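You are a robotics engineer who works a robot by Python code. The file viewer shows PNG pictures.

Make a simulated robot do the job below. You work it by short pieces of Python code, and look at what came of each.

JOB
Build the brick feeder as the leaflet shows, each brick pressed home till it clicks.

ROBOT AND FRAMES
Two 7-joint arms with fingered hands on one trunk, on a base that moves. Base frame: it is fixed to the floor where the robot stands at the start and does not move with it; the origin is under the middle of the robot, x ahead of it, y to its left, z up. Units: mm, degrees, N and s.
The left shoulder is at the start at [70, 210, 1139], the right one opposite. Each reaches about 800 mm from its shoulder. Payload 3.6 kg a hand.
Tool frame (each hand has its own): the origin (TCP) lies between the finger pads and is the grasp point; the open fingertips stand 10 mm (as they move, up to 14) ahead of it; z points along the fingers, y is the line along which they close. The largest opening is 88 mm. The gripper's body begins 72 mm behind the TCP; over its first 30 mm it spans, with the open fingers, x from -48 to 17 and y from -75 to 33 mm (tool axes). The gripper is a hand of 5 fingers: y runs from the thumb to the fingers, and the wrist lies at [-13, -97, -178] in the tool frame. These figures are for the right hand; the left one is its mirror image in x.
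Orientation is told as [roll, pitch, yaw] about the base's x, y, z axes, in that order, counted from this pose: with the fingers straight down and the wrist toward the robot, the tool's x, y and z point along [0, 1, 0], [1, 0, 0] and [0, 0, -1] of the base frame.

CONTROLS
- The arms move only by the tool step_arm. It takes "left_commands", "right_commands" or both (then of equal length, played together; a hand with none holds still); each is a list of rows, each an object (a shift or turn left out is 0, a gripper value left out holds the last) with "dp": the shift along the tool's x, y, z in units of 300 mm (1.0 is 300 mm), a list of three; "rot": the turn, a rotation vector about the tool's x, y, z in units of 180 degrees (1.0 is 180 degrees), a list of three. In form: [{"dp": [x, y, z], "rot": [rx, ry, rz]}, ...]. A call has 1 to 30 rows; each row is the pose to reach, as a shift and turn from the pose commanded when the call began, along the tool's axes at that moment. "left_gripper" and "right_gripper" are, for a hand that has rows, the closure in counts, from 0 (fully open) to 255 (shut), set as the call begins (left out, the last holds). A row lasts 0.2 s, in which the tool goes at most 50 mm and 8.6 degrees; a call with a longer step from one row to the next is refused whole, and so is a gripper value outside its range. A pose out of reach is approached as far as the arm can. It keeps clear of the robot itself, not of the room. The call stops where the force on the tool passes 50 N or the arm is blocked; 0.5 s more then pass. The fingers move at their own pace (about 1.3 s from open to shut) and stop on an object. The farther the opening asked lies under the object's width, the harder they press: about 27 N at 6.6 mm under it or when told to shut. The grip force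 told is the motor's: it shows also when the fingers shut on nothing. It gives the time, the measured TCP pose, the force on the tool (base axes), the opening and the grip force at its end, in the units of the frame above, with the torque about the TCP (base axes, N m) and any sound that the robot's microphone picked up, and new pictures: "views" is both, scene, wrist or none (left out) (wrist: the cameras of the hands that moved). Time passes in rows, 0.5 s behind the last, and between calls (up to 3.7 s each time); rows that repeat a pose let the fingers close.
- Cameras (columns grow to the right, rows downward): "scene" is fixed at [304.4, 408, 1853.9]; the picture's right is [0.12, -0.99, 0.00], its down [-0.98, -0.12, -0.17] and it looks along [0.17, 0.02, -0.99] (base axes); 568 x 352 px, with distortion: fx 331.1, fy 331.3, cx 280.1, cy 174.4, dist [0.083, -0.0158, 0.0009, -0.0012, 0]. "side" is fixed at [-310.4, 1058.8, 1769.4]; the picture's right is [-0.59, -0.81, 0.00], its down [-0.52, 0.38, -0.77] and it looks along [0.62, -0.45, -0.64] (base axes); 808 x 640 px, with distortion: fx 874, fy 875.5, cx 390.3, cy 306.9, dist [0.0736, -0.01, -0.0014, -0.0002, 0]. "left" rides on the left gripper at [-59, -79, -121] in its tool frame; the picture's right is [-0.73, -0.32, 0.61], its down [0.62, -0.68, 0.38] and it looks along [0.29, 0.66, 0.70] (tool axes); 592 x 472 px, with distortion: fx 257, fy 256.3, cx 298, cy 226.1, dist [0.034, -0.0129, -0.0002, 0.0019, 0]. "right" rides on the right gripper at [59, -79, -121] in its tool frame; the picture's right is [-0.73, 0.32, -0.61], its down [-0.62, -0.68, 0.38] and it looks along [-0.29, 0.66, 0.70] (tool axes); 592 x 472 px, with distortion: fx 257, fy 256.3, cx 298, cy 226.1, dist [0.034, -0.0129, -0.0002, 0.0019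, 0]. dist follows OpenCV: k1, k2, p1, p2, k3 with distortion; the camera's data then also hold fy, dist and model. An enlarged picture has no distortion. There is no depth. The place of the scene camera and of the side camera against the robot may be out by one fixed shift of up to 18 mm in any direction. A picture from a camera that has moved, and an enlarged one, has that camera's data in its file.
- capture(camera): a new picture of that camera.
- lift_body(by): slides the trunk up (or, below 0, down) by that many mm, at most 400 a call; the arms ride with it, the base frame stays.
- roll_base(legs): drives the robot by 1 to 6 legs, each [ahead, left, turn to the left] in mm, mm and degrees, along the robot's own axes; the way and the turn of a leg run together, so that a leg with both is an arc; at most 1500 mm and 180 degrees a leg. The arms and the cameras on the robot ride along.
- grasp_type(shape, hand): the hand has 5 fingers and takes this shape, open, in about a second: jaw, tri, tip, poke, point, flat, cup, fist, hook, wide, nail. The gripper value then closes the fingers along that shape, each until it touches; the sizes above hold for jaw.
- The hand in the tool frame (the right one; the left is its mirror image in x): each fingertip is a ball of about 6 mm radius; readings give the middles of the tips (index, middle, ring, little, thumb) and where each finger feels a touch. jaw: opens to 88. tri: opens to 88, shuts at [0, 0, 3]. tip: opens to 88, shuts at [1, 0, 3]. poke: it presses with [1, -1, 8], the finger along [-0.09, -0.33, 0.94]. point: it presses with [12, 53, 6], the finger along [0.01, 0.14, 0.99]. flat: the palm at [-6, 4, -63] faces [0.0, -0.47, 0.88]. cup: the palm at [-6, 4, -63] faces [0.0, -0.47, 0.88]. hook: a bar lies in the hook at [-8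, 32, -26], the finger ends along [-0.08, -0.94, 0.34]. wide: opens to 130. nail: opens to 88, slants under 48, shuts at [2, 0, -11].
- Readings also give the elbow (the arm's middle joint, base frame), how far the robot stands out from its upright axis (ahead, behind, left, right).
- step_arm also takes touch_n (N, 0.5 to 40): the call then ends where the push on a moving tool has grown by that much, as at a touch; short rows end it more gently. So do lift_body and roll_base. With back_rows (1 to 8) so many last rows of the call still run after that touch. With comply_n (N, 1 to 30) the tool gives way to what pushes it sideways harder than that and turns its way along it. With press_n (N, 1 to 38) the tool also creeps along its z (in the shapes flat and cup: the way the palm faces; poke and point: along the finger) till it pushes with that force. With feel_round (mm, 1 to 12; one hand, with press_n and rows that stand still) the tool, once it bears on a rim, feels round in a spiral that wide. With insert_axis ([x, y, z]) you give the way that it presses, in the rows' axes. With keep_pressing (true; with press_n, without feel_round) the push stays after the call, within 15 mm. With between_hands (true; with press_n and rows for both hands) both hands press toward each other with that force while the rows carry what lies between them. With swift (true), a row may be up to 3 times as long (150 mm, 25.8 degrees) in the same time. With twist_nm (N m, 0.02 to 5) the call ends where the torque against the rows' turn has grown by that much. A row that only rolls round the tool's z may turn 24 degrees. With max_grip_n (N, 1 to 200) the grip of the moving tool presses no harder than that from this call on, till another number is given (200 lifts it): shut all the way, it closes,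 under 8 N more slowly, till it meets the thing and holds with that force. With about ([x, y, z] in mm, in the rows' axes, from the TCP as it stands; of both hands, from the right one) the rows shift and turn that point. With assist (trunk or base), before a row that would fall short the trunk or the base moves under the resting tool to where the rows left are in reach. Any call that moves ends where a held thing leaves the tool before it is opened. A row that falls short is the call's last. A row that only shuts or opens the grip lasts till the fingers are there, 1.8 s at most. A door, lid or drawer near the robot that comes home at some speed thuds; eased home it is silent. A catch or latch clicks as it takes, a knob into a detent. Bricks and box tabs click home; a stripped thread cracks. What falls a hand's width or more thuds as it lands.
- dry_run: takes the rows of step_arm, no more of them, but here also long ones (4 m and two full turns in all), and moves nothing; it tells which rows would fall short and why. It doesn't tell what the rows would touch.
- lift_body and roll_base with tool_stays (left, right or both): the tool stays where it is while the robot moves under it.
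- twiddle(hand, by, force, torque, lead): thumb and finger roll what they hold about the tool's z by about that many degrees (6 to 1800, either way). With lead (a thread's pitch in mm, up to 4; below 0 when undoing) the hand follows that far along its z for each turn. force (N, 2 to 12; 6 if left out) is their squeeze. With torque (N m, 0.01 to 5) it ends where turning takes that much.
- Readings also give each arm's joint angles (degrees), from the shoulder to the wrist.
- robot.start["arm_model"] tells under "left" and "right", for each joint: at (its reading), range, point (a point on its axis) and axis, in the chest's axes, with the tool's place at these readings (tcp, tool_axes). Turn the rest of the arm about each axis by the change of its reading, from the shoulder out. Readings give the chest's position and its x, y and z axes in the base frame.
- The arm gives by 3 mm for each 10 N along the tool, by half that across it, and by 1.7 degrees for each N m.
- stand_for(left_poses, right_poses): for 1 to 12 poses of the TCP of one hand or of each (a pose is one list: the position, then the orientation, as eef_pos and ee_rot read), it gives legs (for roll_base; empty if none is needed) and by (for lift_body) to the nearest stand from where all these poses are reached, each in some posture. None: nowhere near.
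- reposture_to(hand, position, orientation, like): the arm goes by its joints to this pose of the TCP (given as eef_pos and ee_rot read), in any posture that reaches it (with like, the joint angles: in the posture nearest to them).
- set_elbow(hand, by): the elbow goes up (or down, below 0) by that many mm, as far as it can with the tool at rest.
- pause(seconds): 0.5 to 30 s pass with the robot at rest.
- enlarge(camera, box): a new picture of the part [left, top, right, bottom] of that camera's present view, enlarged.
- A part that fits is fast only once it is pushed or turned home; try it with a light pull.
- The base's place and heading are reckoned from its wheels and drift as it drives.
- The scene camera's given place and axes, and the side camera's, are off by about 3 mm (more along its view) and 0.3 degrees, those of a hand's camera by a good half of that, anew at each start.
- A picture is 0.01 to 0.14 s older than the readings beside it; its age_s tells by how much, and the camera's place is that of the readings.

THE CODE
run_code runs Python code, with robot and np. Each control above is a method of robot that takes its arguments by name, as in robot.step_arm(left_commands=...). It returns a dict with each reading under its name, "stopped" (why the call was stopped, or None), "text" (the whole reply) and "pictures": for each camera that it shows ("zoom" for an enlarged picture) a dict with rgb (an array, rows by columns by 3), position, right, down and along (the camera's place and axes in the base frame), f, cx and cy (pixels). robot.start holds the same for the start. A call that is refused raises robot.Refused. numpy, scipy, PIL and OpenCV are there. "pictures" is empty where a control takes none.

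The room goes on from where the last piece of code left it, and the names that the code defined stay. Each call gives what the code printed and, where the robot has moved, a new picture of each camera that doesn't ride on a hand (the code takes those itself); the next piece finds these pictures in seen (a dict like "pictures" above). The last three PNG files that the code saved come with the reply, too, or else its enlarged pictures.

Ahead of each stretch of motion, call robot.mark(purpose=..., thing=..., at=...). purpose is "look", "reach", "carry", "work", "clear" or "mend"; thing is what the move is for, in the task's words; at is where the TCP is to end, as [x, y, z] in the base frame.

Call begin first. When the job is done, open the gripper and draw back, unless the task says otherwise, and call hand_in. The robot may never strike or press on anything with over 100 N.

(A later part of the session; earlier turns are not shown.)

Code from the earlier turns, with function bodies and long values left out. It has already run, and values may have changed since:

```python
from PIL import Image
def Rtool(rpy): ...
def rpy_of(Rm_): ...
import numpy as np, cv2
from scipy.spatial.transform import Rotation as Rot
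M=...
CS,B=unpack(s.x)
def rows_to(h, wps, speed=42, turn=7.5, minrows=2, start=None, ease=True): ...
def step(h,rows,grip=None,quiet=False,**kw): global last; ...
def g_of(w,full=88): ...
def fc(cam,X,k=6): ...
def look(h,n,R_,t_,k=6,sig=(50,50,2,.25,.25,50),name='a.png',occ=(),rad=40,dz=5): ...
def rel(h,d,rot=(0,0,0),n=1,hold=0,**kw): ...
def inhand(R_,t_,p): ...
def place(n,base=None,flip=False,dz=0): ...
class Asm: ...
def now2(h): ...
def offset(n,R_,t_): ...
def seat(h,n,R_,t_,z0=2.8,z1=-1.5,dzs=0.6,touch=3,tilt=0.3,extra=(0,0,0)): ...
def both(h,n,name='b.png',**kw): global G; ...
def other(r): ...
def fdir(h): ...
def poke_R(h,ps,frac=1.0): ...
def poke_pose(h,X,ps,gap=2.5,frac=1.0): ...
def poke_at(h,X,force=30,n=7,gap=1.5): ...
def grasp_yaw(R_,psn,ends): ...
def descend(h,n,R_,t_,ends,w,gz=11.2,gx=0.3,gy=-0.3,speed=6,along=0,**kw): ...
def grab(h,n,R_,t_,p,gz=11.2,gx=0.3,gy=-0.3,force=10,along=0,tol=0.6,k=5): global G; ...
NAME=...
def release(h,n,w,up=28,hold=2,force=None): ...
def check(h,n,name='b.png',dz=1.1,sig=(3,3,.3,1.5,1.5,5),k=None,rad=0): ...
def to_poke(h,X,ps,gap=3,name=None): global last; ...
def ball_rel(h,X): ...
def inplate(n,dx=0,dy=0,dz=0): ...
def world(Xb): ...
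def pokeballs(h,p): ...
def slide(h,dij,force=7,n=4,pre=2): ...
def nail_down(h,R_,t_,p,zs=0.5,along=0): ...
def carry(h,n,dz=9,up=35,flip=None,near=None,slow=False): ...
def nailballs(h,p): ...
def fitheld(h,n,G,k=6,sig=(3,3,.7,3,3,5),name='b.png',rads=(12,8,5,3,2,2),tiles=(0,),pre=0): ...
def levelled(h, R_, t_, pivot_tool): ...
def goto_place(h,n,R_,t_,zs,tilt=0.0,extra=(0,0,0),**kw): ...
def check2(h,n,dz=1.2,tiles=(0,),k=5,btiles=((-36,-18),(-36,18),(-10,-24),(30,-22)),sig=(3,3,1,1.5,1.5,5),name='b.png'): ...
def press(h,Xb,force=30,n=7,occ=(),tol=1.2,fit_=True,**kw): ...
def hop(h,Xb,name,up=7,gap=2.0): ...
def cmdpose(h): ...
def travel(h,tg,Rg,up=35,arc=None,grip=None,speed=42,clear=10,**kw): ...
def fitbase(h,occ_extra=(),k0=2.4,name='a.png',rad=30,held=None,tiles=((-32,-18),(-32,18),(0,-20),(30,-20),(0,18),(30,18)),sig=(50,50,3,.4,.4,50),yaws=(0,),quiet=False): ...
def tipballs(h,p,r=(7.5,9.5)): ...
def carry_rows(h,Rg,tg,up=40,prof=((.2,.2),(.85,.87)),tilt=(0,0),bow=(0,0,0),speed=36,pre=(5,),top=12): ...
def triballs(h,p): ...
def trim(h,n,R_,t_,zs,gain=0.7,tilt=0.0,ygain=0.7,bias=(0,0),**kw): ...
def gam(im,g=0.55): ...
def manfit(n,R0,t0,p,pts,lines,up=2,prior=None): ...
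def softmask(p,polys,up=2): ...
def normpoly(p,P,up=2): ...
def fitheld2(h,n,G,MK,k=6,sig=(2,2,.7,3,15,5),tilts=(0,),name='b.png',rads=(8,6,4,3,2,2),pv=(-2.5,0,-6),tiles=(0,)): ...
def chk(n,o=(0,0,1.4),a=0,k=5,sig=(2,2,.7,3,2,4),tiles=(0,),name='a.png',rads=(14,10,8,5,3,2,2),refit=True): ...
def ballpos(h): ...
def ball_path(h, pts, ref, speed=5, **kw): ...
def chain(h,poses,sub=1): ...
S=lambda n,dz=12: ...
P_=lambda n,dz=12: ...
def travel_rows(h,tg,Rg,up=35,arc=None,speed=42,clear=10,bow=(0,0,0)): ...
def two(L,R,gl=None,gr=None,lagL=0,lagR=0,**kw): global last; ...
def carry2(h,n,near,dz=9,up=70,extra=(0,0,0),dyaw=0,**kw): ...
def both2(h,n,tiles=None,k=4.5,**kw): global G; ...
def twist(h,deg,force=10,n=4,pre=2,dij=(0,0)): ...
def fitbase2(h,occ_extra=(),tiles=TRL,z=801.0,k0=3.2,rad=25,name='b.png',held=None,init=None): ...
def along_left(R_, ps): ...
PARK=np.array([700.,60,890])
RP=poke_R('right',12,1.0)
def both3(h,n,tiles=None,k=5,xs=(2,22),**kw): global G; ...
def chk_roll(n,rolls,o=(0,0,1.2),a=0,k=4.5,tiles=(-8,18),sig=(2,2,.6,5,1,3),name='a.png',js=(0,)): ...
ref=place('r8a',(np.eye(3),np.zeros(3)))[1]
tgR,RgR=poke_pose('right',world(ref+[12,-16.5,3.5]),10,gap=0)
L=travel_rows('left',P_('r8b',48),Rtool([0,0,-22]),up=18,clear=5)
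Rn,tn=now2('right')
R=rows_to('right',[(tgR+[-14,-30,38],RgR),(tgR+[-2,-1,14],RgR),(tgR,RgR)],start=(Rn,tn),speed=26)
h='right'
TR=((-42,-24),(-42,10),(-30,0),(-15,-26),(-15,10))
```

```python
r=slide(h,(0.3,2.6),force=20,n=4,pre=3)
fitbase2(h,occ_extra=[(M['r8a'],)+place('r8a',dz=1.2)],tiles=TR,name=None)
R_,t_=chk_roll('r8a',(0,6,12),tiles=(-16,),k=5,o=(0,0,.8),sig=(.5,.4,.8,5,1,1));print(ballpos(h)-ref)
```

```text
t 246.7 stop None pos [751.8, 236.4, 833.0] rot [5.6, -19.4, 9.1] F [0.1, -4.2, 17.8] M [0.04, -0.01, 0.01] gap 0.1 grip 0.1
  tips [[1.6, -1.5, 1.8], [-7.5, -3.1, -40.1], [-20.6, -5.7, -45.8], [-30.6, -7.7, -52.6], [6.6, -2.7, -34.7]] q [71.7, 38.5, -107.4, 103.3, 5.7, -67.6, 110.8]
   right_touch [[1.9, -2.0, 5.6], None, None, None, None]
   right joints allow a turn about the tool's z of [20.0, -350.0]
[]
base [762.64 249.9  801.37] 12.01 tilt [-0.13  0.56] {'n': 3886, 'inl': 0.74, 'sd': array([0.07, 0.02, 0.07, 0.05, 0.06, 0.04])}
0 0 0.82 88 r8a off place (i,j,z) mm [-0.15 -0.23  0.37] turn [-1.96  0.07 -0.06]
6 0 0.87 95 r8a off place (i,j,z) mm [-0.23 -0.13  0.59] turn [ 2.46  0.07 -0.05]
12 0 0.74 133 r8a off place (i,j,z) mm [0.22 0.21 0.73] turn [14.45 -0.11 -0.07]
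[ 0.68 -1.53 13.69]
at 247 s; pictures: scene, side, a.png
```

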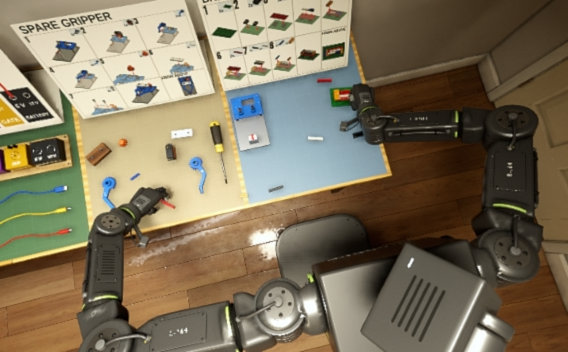

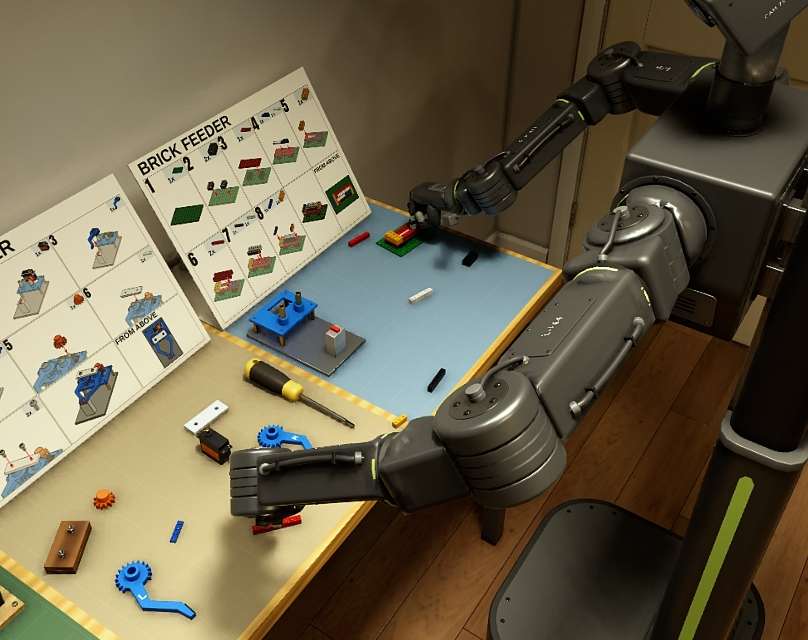

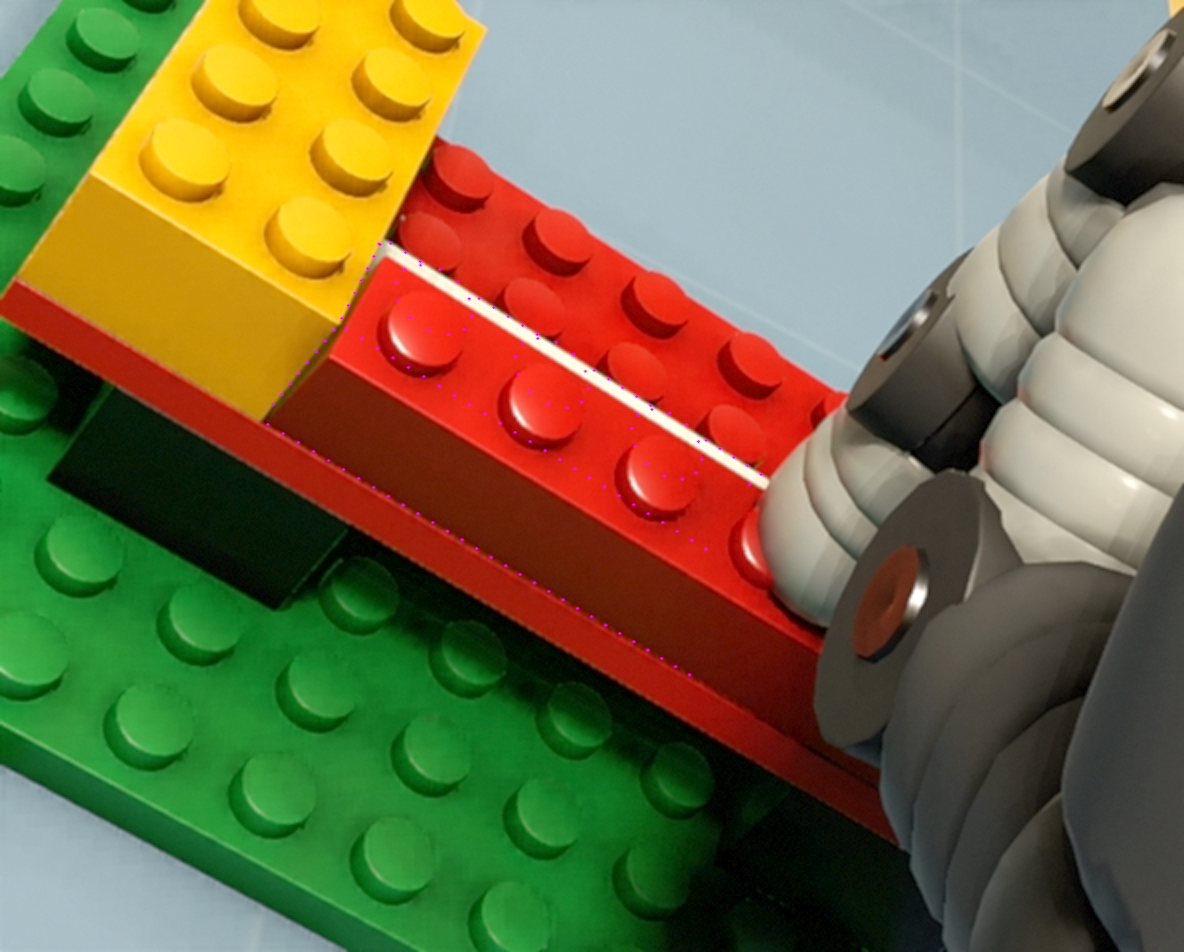

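```python
r=slide(h,(0.5,3.0),force=32,n=4,pre=1)
fitbase2(h,occ_extra=[(M['r8a'],)+place('r8a',dz=1.2)],tiles=TR,name=None)
R_,t_=chk_roll('r8a',(0,6,12),tiles=(-16,),k=5,o=(-.1,0,.8),sig=(.5,.4,.8,5,1,1));print(ballpos(h)-ref)
```

```text
t 248.1 stop None pos [754.4, 237.6, 824.5] rot [5.8, -19.9, 9.0] F [-1.5, -2.7, 29.5] M [0.08, -0.07, -0.02] gap 0.1 grip 0.1
  tips [[1.4, -0.2, 2.0], [-7.5, -3.1, -40.1], [-20.6, -5.7, -45.8], [-30.6, -7.7, -52.6], [6.6, -2.7, -34.7]] q [70.4, 37.9, -107.3, 101.2, 4.2, -66.5, 111.5]
   right_touch [[2.7, 1.2, 6.4], None, None, None, None]
   right joints allow a turn about the tool's z of [20.0, -350.0]
   heard click
['heard: click']
base [754.95 246.59 800.99] 9.31 tilt [0.03 0.63] {'n': 1535, 'inl': 0.58, 'sd': array([0.12, 0.03, 0.12, 0.06, 0.13, 0.05])}
0 0 0.71 56 r8a off place (i,j,z) mm [-0.34  0.07  1.11] turn [ 0.81 -0.14 -0.16]
6 0 0.47 49 r8a off place (i,j,z) mm [-0.3   0.11  1.43] turn [ 7.27 -0.2   0.1 ]
12 0 0.74 77 r8a off place (i,j,z) mm [-0.15 -0.05  0.51] turn [11.82 -0.36  0.23]
[-0.93  9.12  5.41]
at 248 s; pictures: scene, side, a.png
```

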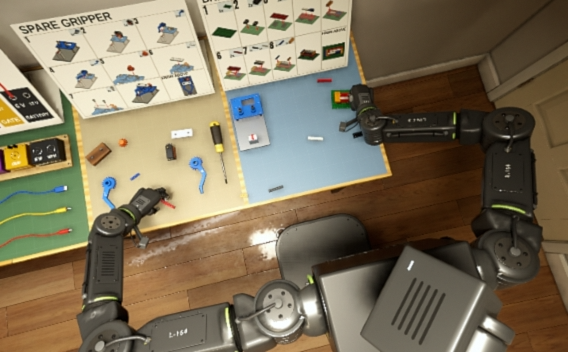

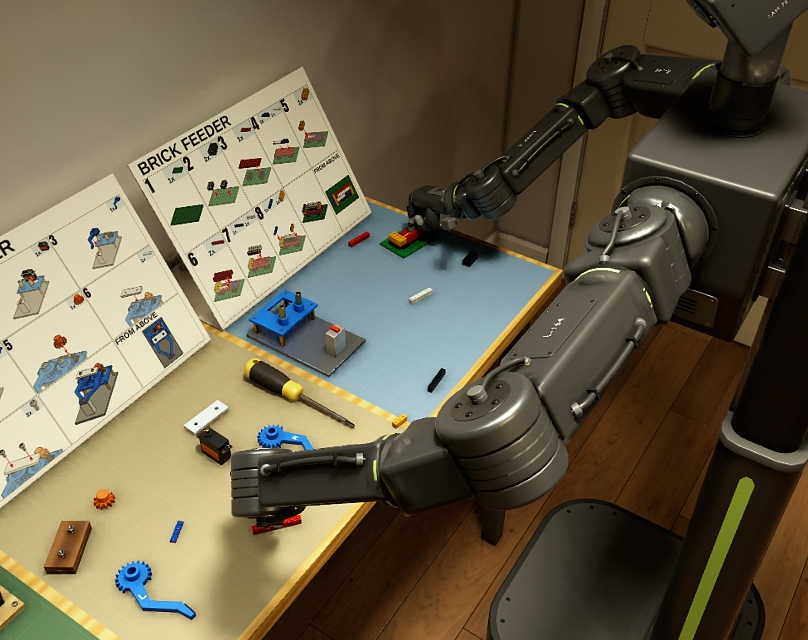

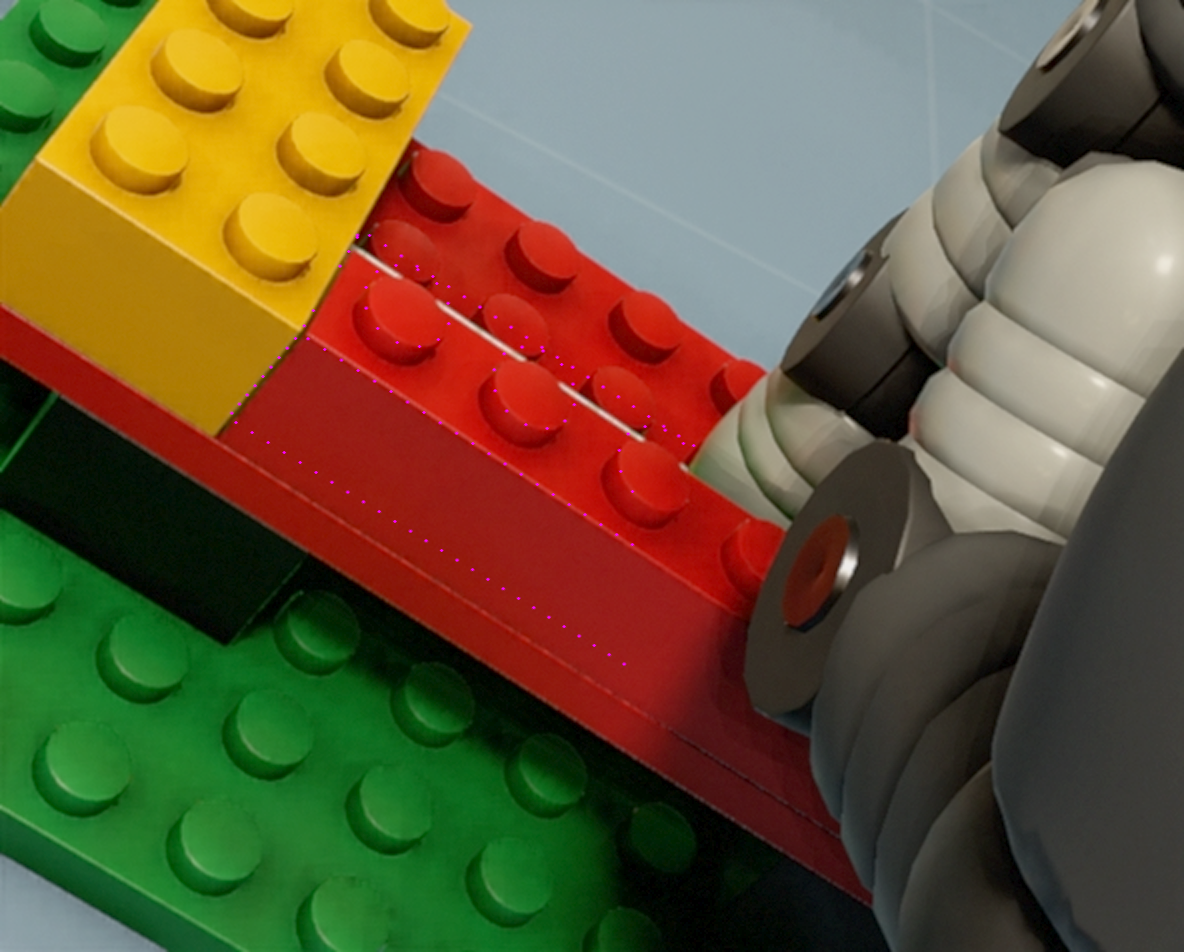

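```python
DONE=['blk1','blk2','red','slope','tile','y24','r8a'];A=Asm(DONE)
Rb,tb,p0=fitbase(h,tiles=TR,rad=40,yaws=(-3,-1.5,0,1.5,3),k0=3,name='a.png');print(ballpos(h)-ref)
R_,t_,p=look('left','r8b',*B['r8b'],k=3.2,rad=40,name='b.png');print(along_left(R_,-20))
```

```text
base [752.92 246.33 800.26] 9.17 tilt [-0.01  0.34] {'n': 3027, 'inl': 0.76, 'sd': array([0.07, 0.02, 0.07, 0.04, 0.06, 0.04])}
[-0.94 11.21  6.18]
r8b [342.74 770.78 798.81] -109.74 {'x': array([-0.3 ,  0.07, -0.31, -0.02, -0.05,  0.03]), 'n': 210, 'inl': 0.9, 'sd': array([0.61, 0.1 , 1.01, 0.24, 0.24, 0.27])}
  tool [337.55 772.33 841.92] [ -0.02  -0.61 -21.75] in tool [ 0.5   4.94 43.16] rel yaw -87.98
-1.0
at 248 s; pictures: a.png, b.png
```

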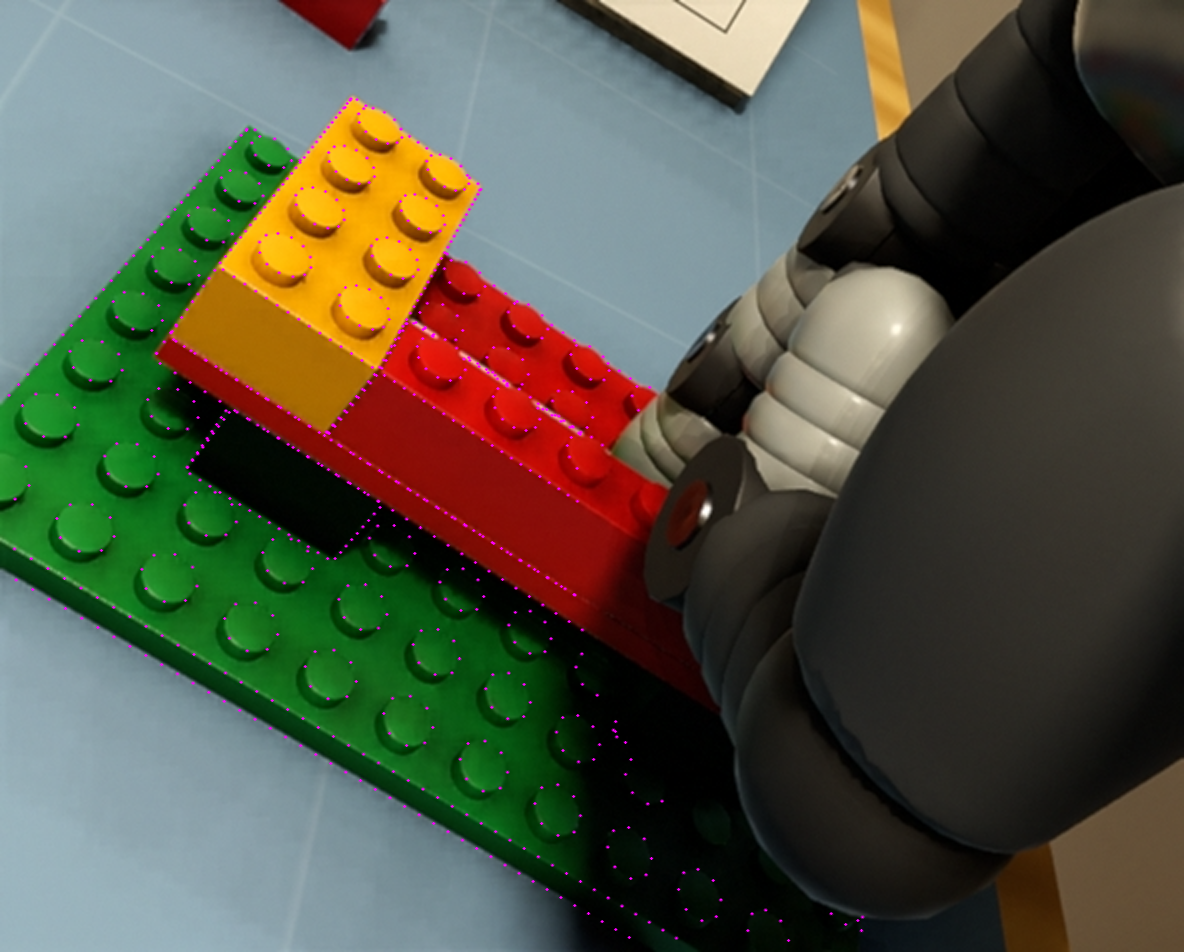

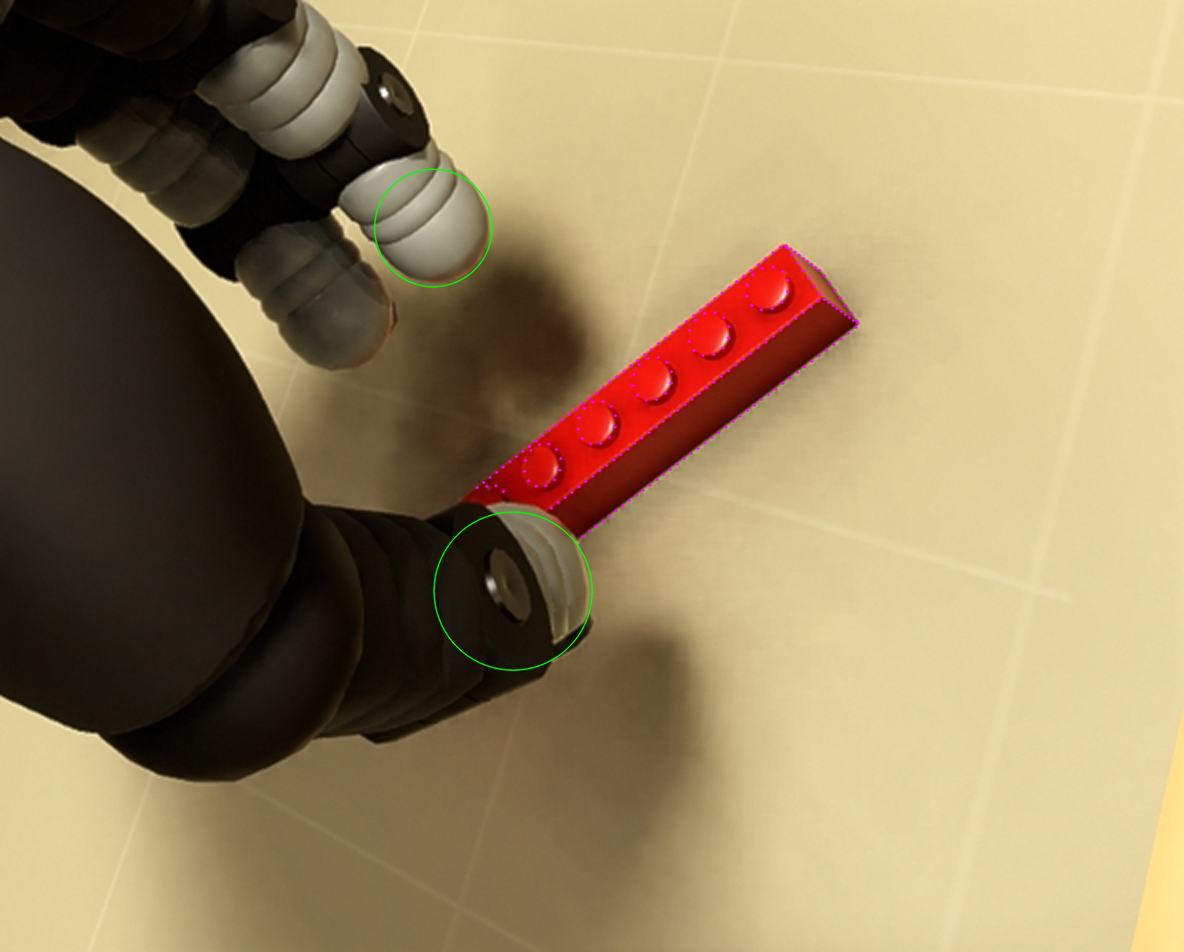

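```python
h='left'
R=travel_rows('right',PARK,RP,up=50,clear=26)
Rn,tn=now2(h);Rg=Rtool([0,0,grasp_yaw(R_,rpy_of(Rn)[2],False)])
tg=t_+R_@np.array([-10,0,0])-Rg@np.array([0,-.3,22])
tn0=np.array([340.3,771.9,841.2]);L=rows_to('left',[(tg,Rg)],start=(Rn,tn0),speed=6)
robot.mark(purpose='reach',thing=NAME['r8b'],at=(tg-[0,0,10]).tolist())
r=two(L,R,gl=g_of(22),lagL=3)
R_,t_,p=look(h,'r8b',R_,t_,k=3.6,rad=40)
ps=fc('side',B['base'][1]+[0,0,12],6);a=ps['rgb'];H_,W_=a.shape[:2];Image.fromarray(a[H_//2-170:H_//2+170,W_//2-230:W_//2+230]).resize((1150,850),Image.BICUBIC).save('b.png')
```

```text
10 rows
t 251.3 stop None pos [348.5, 779.5, 822.4] rot [0.1, 0.0, -20.1] F [-0.1, 0.0, -0.6] M [-0.01, 0.01, 0.0] gap 20.4 grip 0.0
  tips [[-6.8, 16.6, 3.6], [7.0, 17.2, 4.2], [21.6, -6.3, -47.6], [30.9, -6.9, -52.2], [0.7, -18.3, 3.4]] q [62.0, 91.0, -98.0, 83.5, 142.6, -38.6, -83.8]
   left joints allow a turn about the tool's z of [60.0, -20.0]
   right joints allow a turn about the tool's z of [30.0, -40.0]
t 251.3 stop None pos [706.4, 59.4, 889.1] rot [5.4, -18.5, 10.9] F [-0.5, -0.1, -0.1] M [0.0, -0.01, 0.0] gap 0.1 grip 0.1
  tips [[1.7, -0.5, 2.3], [-7.5, -3.1, -40.1], [-20.6, -5.7, -45.8], [-30.6, -7.7, -52.6], [4.7, -3.1, -33.7]] q [74.4, 78.3, -108.7, 131.0, 0.8, -55.9, 102.1]
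   left joints allow a turn about the tool's z of [60.0, -20.0]
   right joints allow a turn about the tool's z of [30.0, -40.0]
r8b [343.15 770.28 799.14] -109.71 {'x': array([-0.54, -0.03,  0.32, -0.04, -0.06,  0.02]), 'n': 235, 'inl': 0.88, 'sd': array([0.41, 0.09, 0.7 , 0.24, 0.24, 0.2 ])}
  tool [348.57 781.   822.76] [  0.09   0.02 -20.03] in tool [-11.97  -1.42  23.61] rel yaw -89.68
at 251 s; pictures: scene, side, a.png, b.png
```

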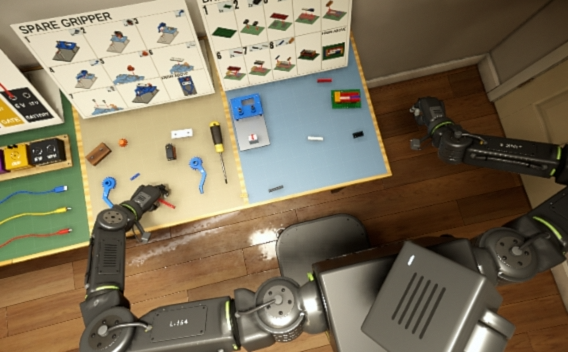

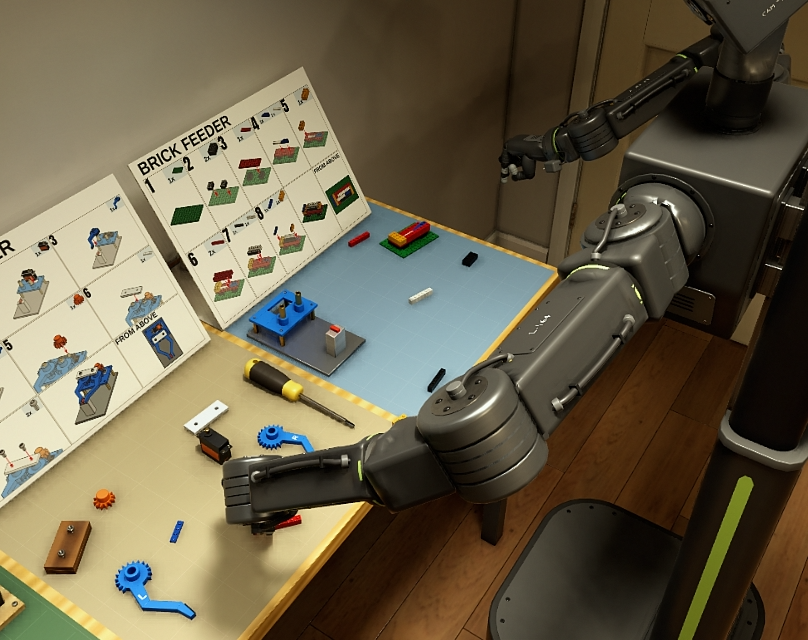

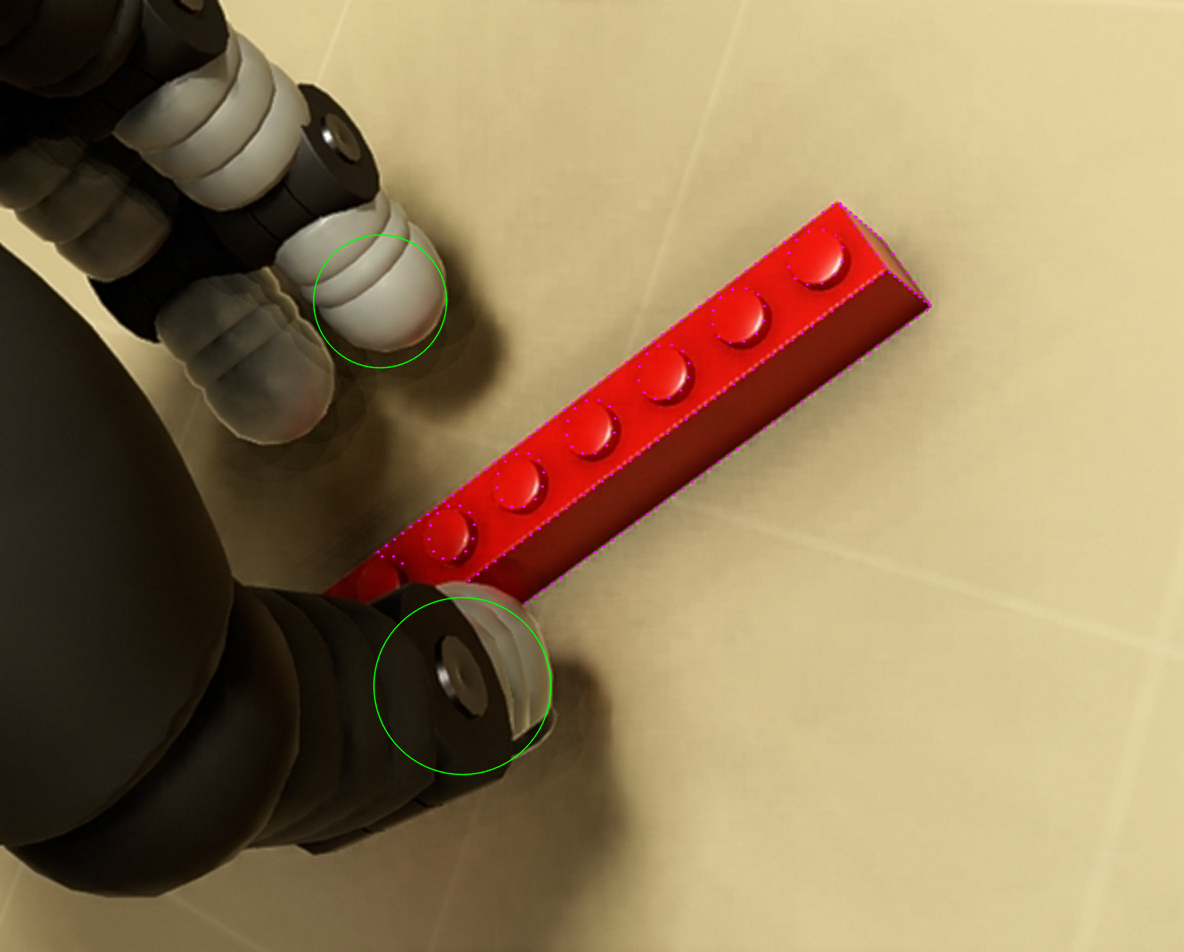

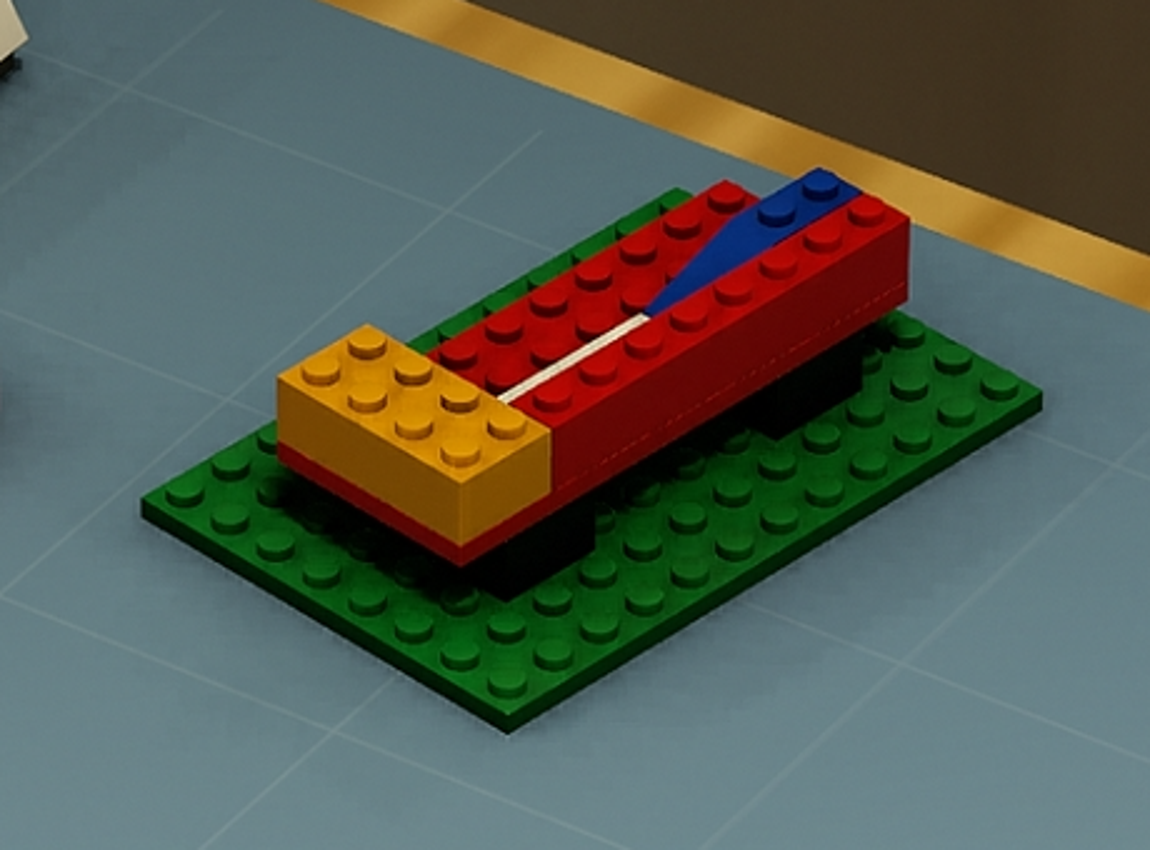

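```python
r=rel(h,[-2.0,-0.6,12.0],n=3,quiet=True)
R_,t_,p=look(h,'r8b',R_,t_,k=3.8,rad=30,name=None)
e=inhand(R_,t_,p)[1]
dz_=e[2]-11.8
r=rel(h,[0,0,dz_ if abs(dz_)>.6 else 0],n=1,hold=1 if abs(dz_)>.6 else 0,grip=255,max_grip_n=6)
R_,t_,p=look(h,'r8b',R_,t_,k=3.8,sig=(50,50,1,3,3,50),rad=25);G=inhand(R_,t_,p);print(G)
```

```text
r8b [342.72 770.18 800.2 ] -109.87 {'x': array([-0.76,  0.27,  1.07,  0.  , -0.06, -0.16]), 'n': 234, 'inl': 0.9, 'sd': array([0.39, 0.08, 0.59, 0.24, 0.23, 0.21])}
  tool [347.83 779.62 810.94] [  0.27  -0.04 -20.01] in tool [-10.67  -1.58  10.69] rel yaw -89.86
t 253.4 stop None pos [348.3, 778.9, 811.4] rot [0.1, 0.3, -20.0] F [-0.7, -0.4, 4.4] M [0.01, 0.0, -0.01] gap 0.2 grip 5.3
  tips [[-7.7, 4.6, 3.7], [8.7, 6.9, 3.6], [21.6, -6.3, -47.6], [30.9, -6.9, -52.2], [-0.3, -11.1, 4.4]] q [60.9, 89.8, -98.7, 82.5, 144.4, -37.3, -85.7]
   left_touch [[-8.3, 0.5, 4.2], [8.7, 2.0, 6.0], None, None, [-0.8, -9.3, 5.4]]
   left joints allow a turn about the tool's z of [60.0, -20.0]
r8b [342.23 770.76 800.25] -111.5 {'x': array([ 0.43, -0.17,  0.05,  0.07, -0.5 , -1.63]), 'n': 193, 'inl': 0.89, 'sd': array([0.38, 0.16, 0.61, 0.73, 0.63, 0.47])}
  tool [347.76 779.62 812.04] [  0.18   0.18 -19.87] in tool [-10.25  -2.15  11.77] rel yaw -91.62
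(array([[-1.  , -0.03, -0.  ],
       [-0.03,  1.  , -0.01],
       [ 0.  , -0.01, -1.  ]]), array([-10.25,  -2.15,  11.77]))
at 253 s; pictures: scene, side, a.png
```

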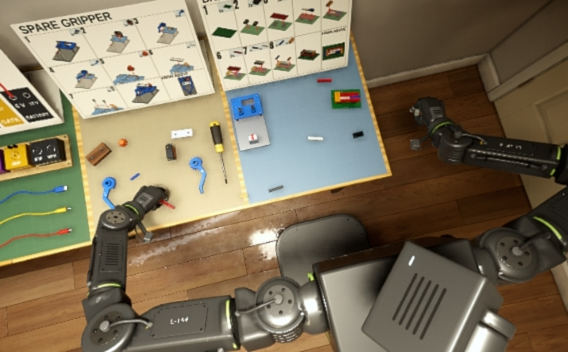

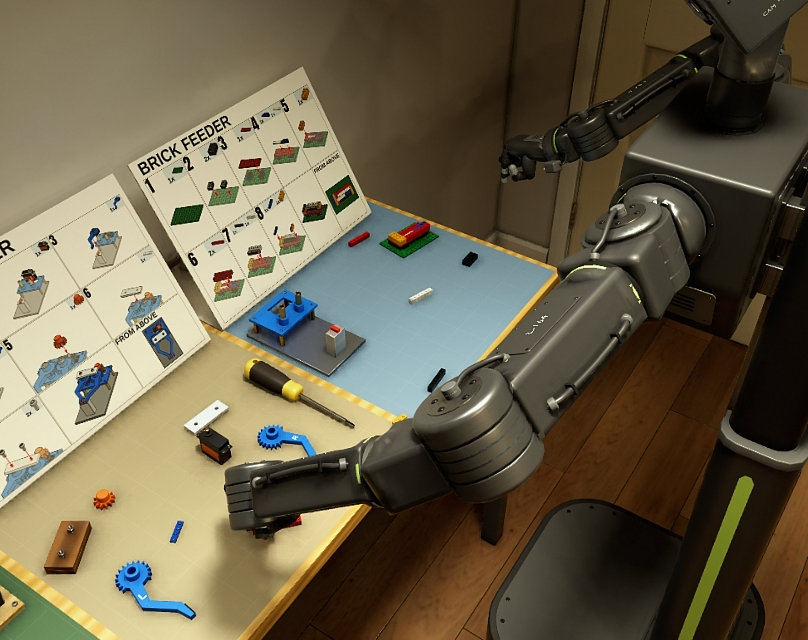

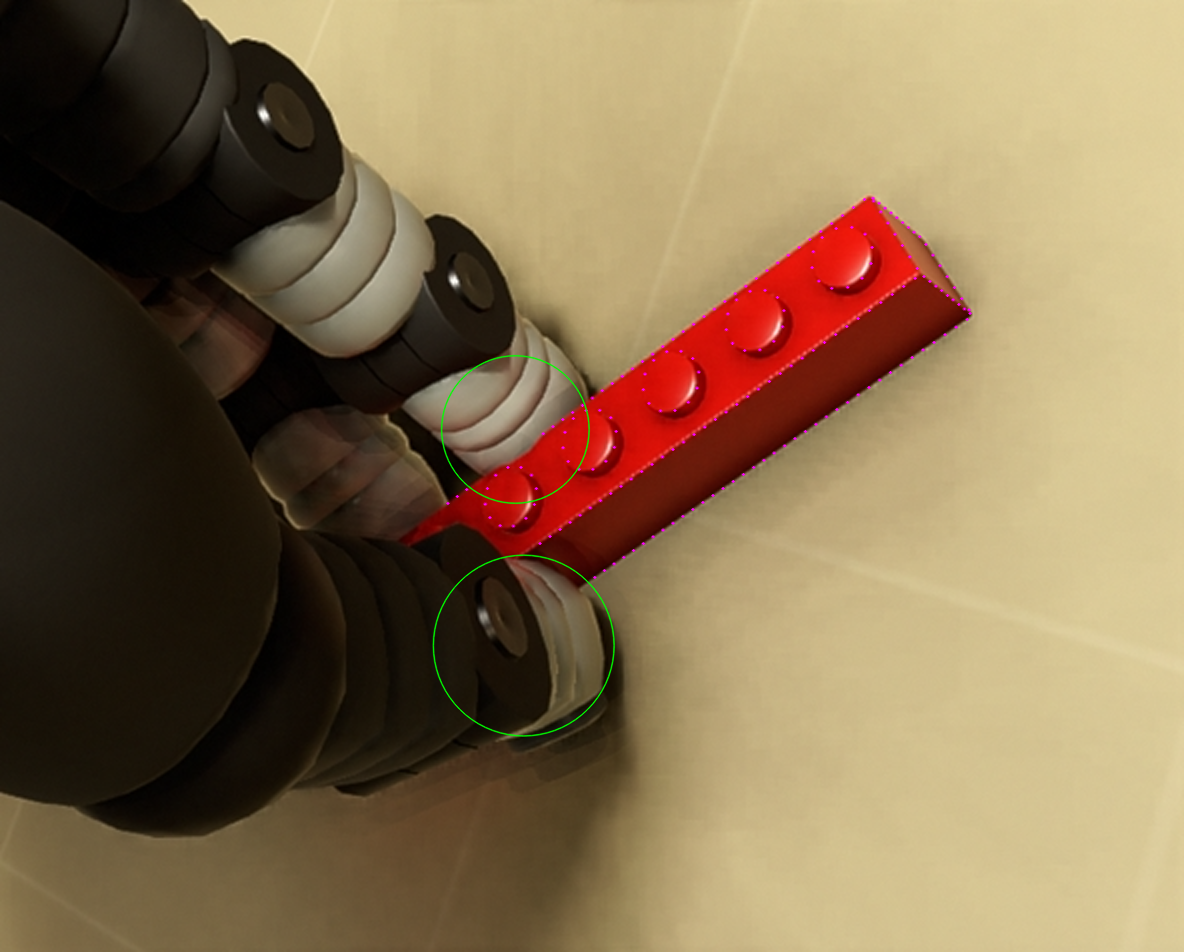

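```python
r=carry2(h,'r8b',8,dz=17,up=62,extra=(2.5,6.0,0),dyaw=-4,speed=36,pre=(5,12))
TL=((-20,-26),(0,-24),(30,-22),(40,0),(30,16),(20,-8))
Rb,tb,p0=fitbase(h,held=('r8b',G),rad=40,tiles=TL)
G,R_,t_=fitheld(h,'r8b',G,k=5,pre=3.5,tiles=(2,22) if G[0][0,0]<0 else (-2,-22));offset('r8b',R_,t_)
```

```text
to [765.39 248.19 845.08] [0.   0.   6.79] flip 0
24 rows
t 259.5 stop None pos [764.6, 248.1, 845.1] rot [0.1, 0.1, 6.7] F [0.7, 0.1, 0.7] M [0.03, 0.03, -0.02] gap 0.2 grip 5.8
  tips [[-8.4, 6.5, 3.5], [8.2, 6.4, 2.7], [21.4, -3.9, -55.0], [31.5, -4.8, -58.4], [0.6, -10.1, 2.8]] q [66.0, -4.7, -83.8, 60.9, 33.6, -63.8, 60.1]
   left_touch [[-7.7, 2.0, 3.5], [7.3, 2.0, 2.4], None, None, [-0.5, -6.6, 3.6]]
   left joints allow a turn about the tool's z of [70.0, -40.0]
base [754.19 245.68 801.1 ] 9.09 tilt [-0.03  0.17] {'n': 4397, 'inl': 0.8, 'sd': array([0.02, 0.03, 0.06, 0.05, 0.06, 0.02])}
r8b in hand [-10.44  -1.12  11.56] tilt in tool [  0.36   0.49 -57.3 ] {'x': array([ 0.01,  0.04,  0.13, -0.11,  0.14, -0.07]), 'n': 392, 'inl': 0.83, 'sd': array([0.07, 0.24, 0.38, 0.35, 0.42, 0.28])}
r8b off place (i,j,z) mm [ 0.84  4.14 16.66] turn [-0.56 -0.13 -2.71]
at 259 s; pictures: scene, side, a.png, b.png
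```

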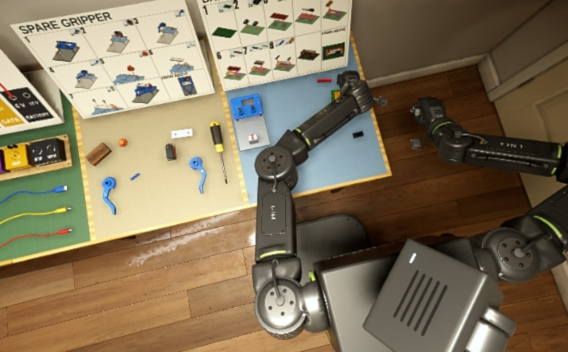

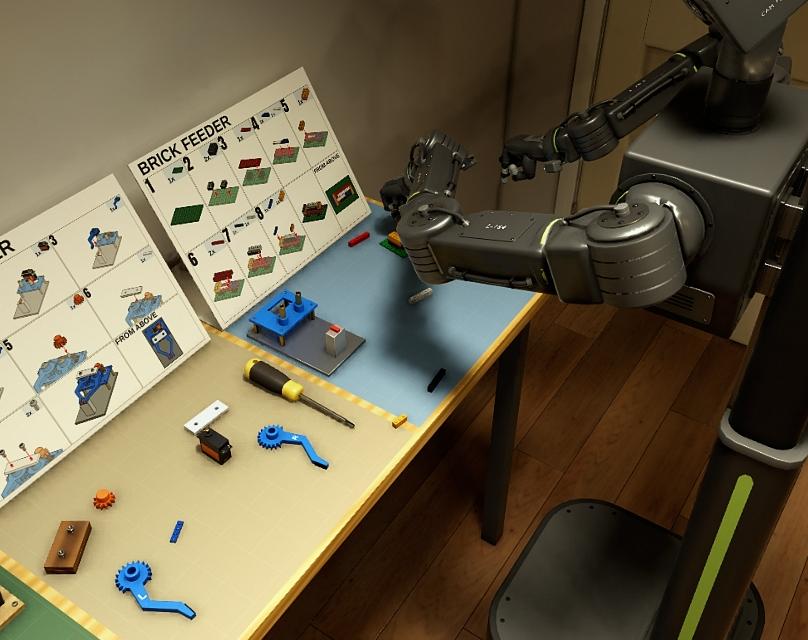

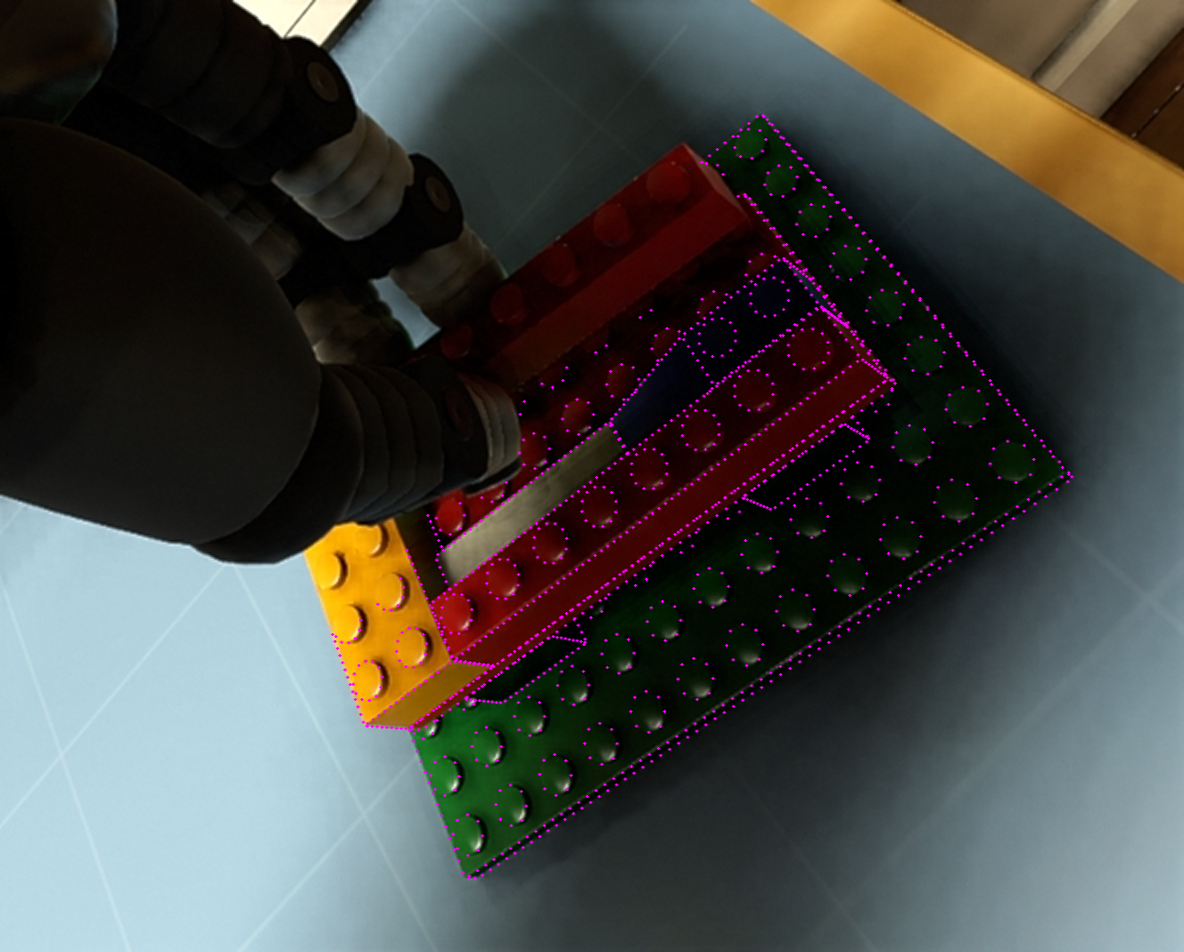

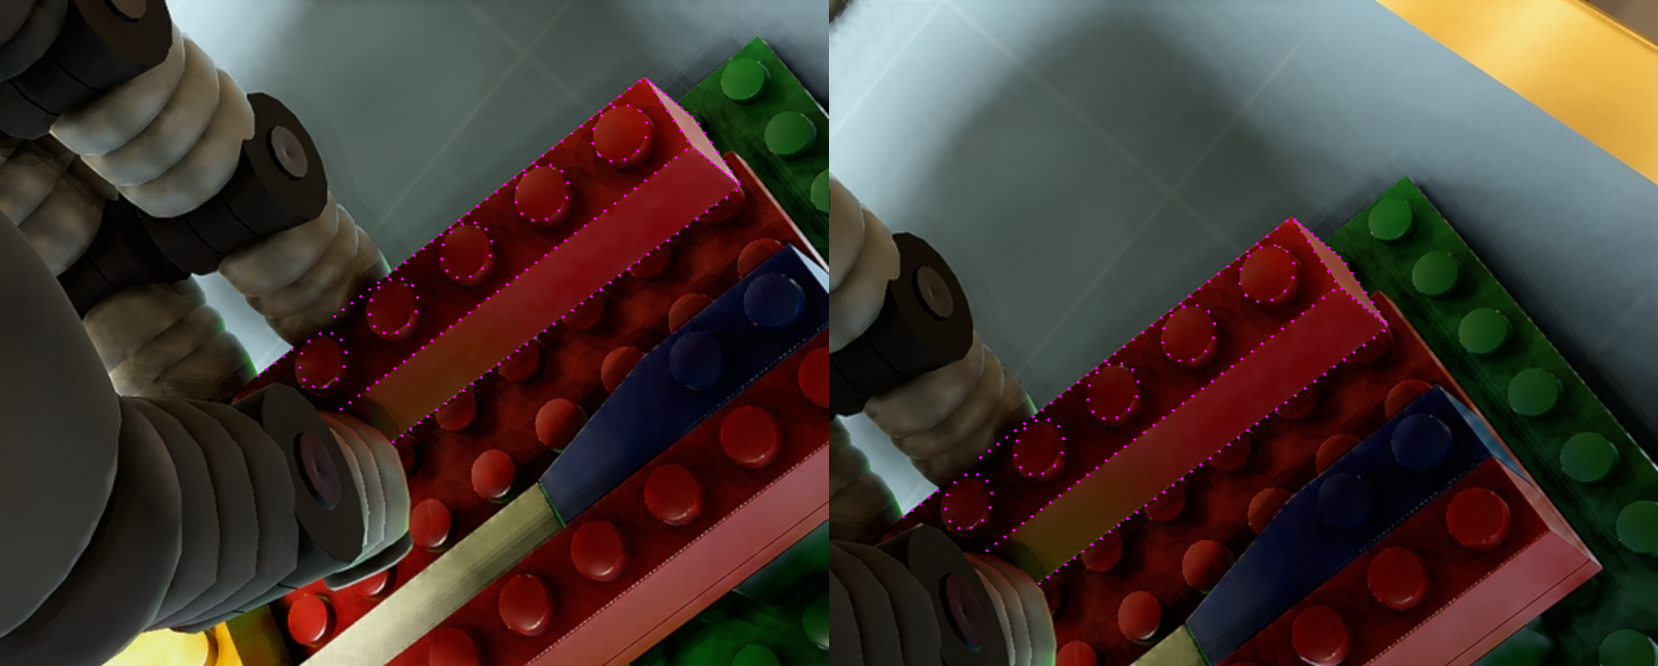

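```python
def goto2(h,n,R_,t_,pts,dyaw=0,tilt=0.0,**kw):
    o=offset(n,R_,t_);Rb=B['base'][0];Rn,tn=now2(h)
    dR=Rot.from_rotvec(-Rb@np.radians(o[0]*[tilt,tilt,1]-[0,0,dyaw])).as_matrix();rows=[]
    for q in pts:
        tg=place(n)[1]+Rb@np.array(q,float)-dR@(t_-tn)
        rows.append(dict(dp=(Rn.T@(tg-tn)/300).tolist(),rot=(Rn.T@Rot.from_matrix(dR).as_rotvec()/np.pi).tolist()))
    return step(h,rows,**kw)
r=goto2(h,'r8b',R_,t_,[(1.9,5.6,14.5),(1.9,5.6,10.5),(1.8,5.6,7),(1.7,5.5,5)],dyaw=-3.5)
R_,t_=both3(h,'r8b')
```

```text
r8b off place (i,j,z) mm [ 0.84  4.14 16.66] turn [-0.56 -0.13 -2.71]
t 260.5 stop None pos [766.1, 246.7, 834.5] rot [0.0, 0.2, 6.1] F [-0.1, -0.1, 1.0] M [0.03, -0.03, -0.02] gap 0.2 grip 6.3
  tips [[-8.4, 6.5, 3.5], [8.2, 6.4, 2.7], [21.4, -3.9, -55.0], [31.5, -4.8, -58.4], [0.6, -10.1, 2.8]] q [65.2, -5.7, -84.0, 58.1, 33.3, -61.8, 59.0]
   left_touch [[-8.1, 1.7, 4.5], [7.7, 2.1, 2.6], None, None, [0.1, -6.5, 3.3]]
   left joints allow a turn about the tool's z of [60.0, -30.0]
base [754.37 245.72 800.78] 9.0 tilt [0.11 0.16] {'n': 4011, 'inl': 0.83, 'sd': array([0.02, 0.03, 0.06, 0.05, 0.06, 0.02])}
r8b in hand [-10.54  -1.21  11.39] tilt in tool [  0.5    0.53 -57.3 ] {'x': array([-0.08, -0.09, -0.17,  0.04, -0.15,  0.61]), 'n': 397, 'inl': 0.8, 'sd': array([0.07, 0.24, 0.39, 0.36, 0.41, 0.27])}
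r8b off place (i,j,z) mm [2.31 6.29 6.53] turn [-0.6  -0.29 -3.82]
at 261 s; pictures: scene, side, b.png
```

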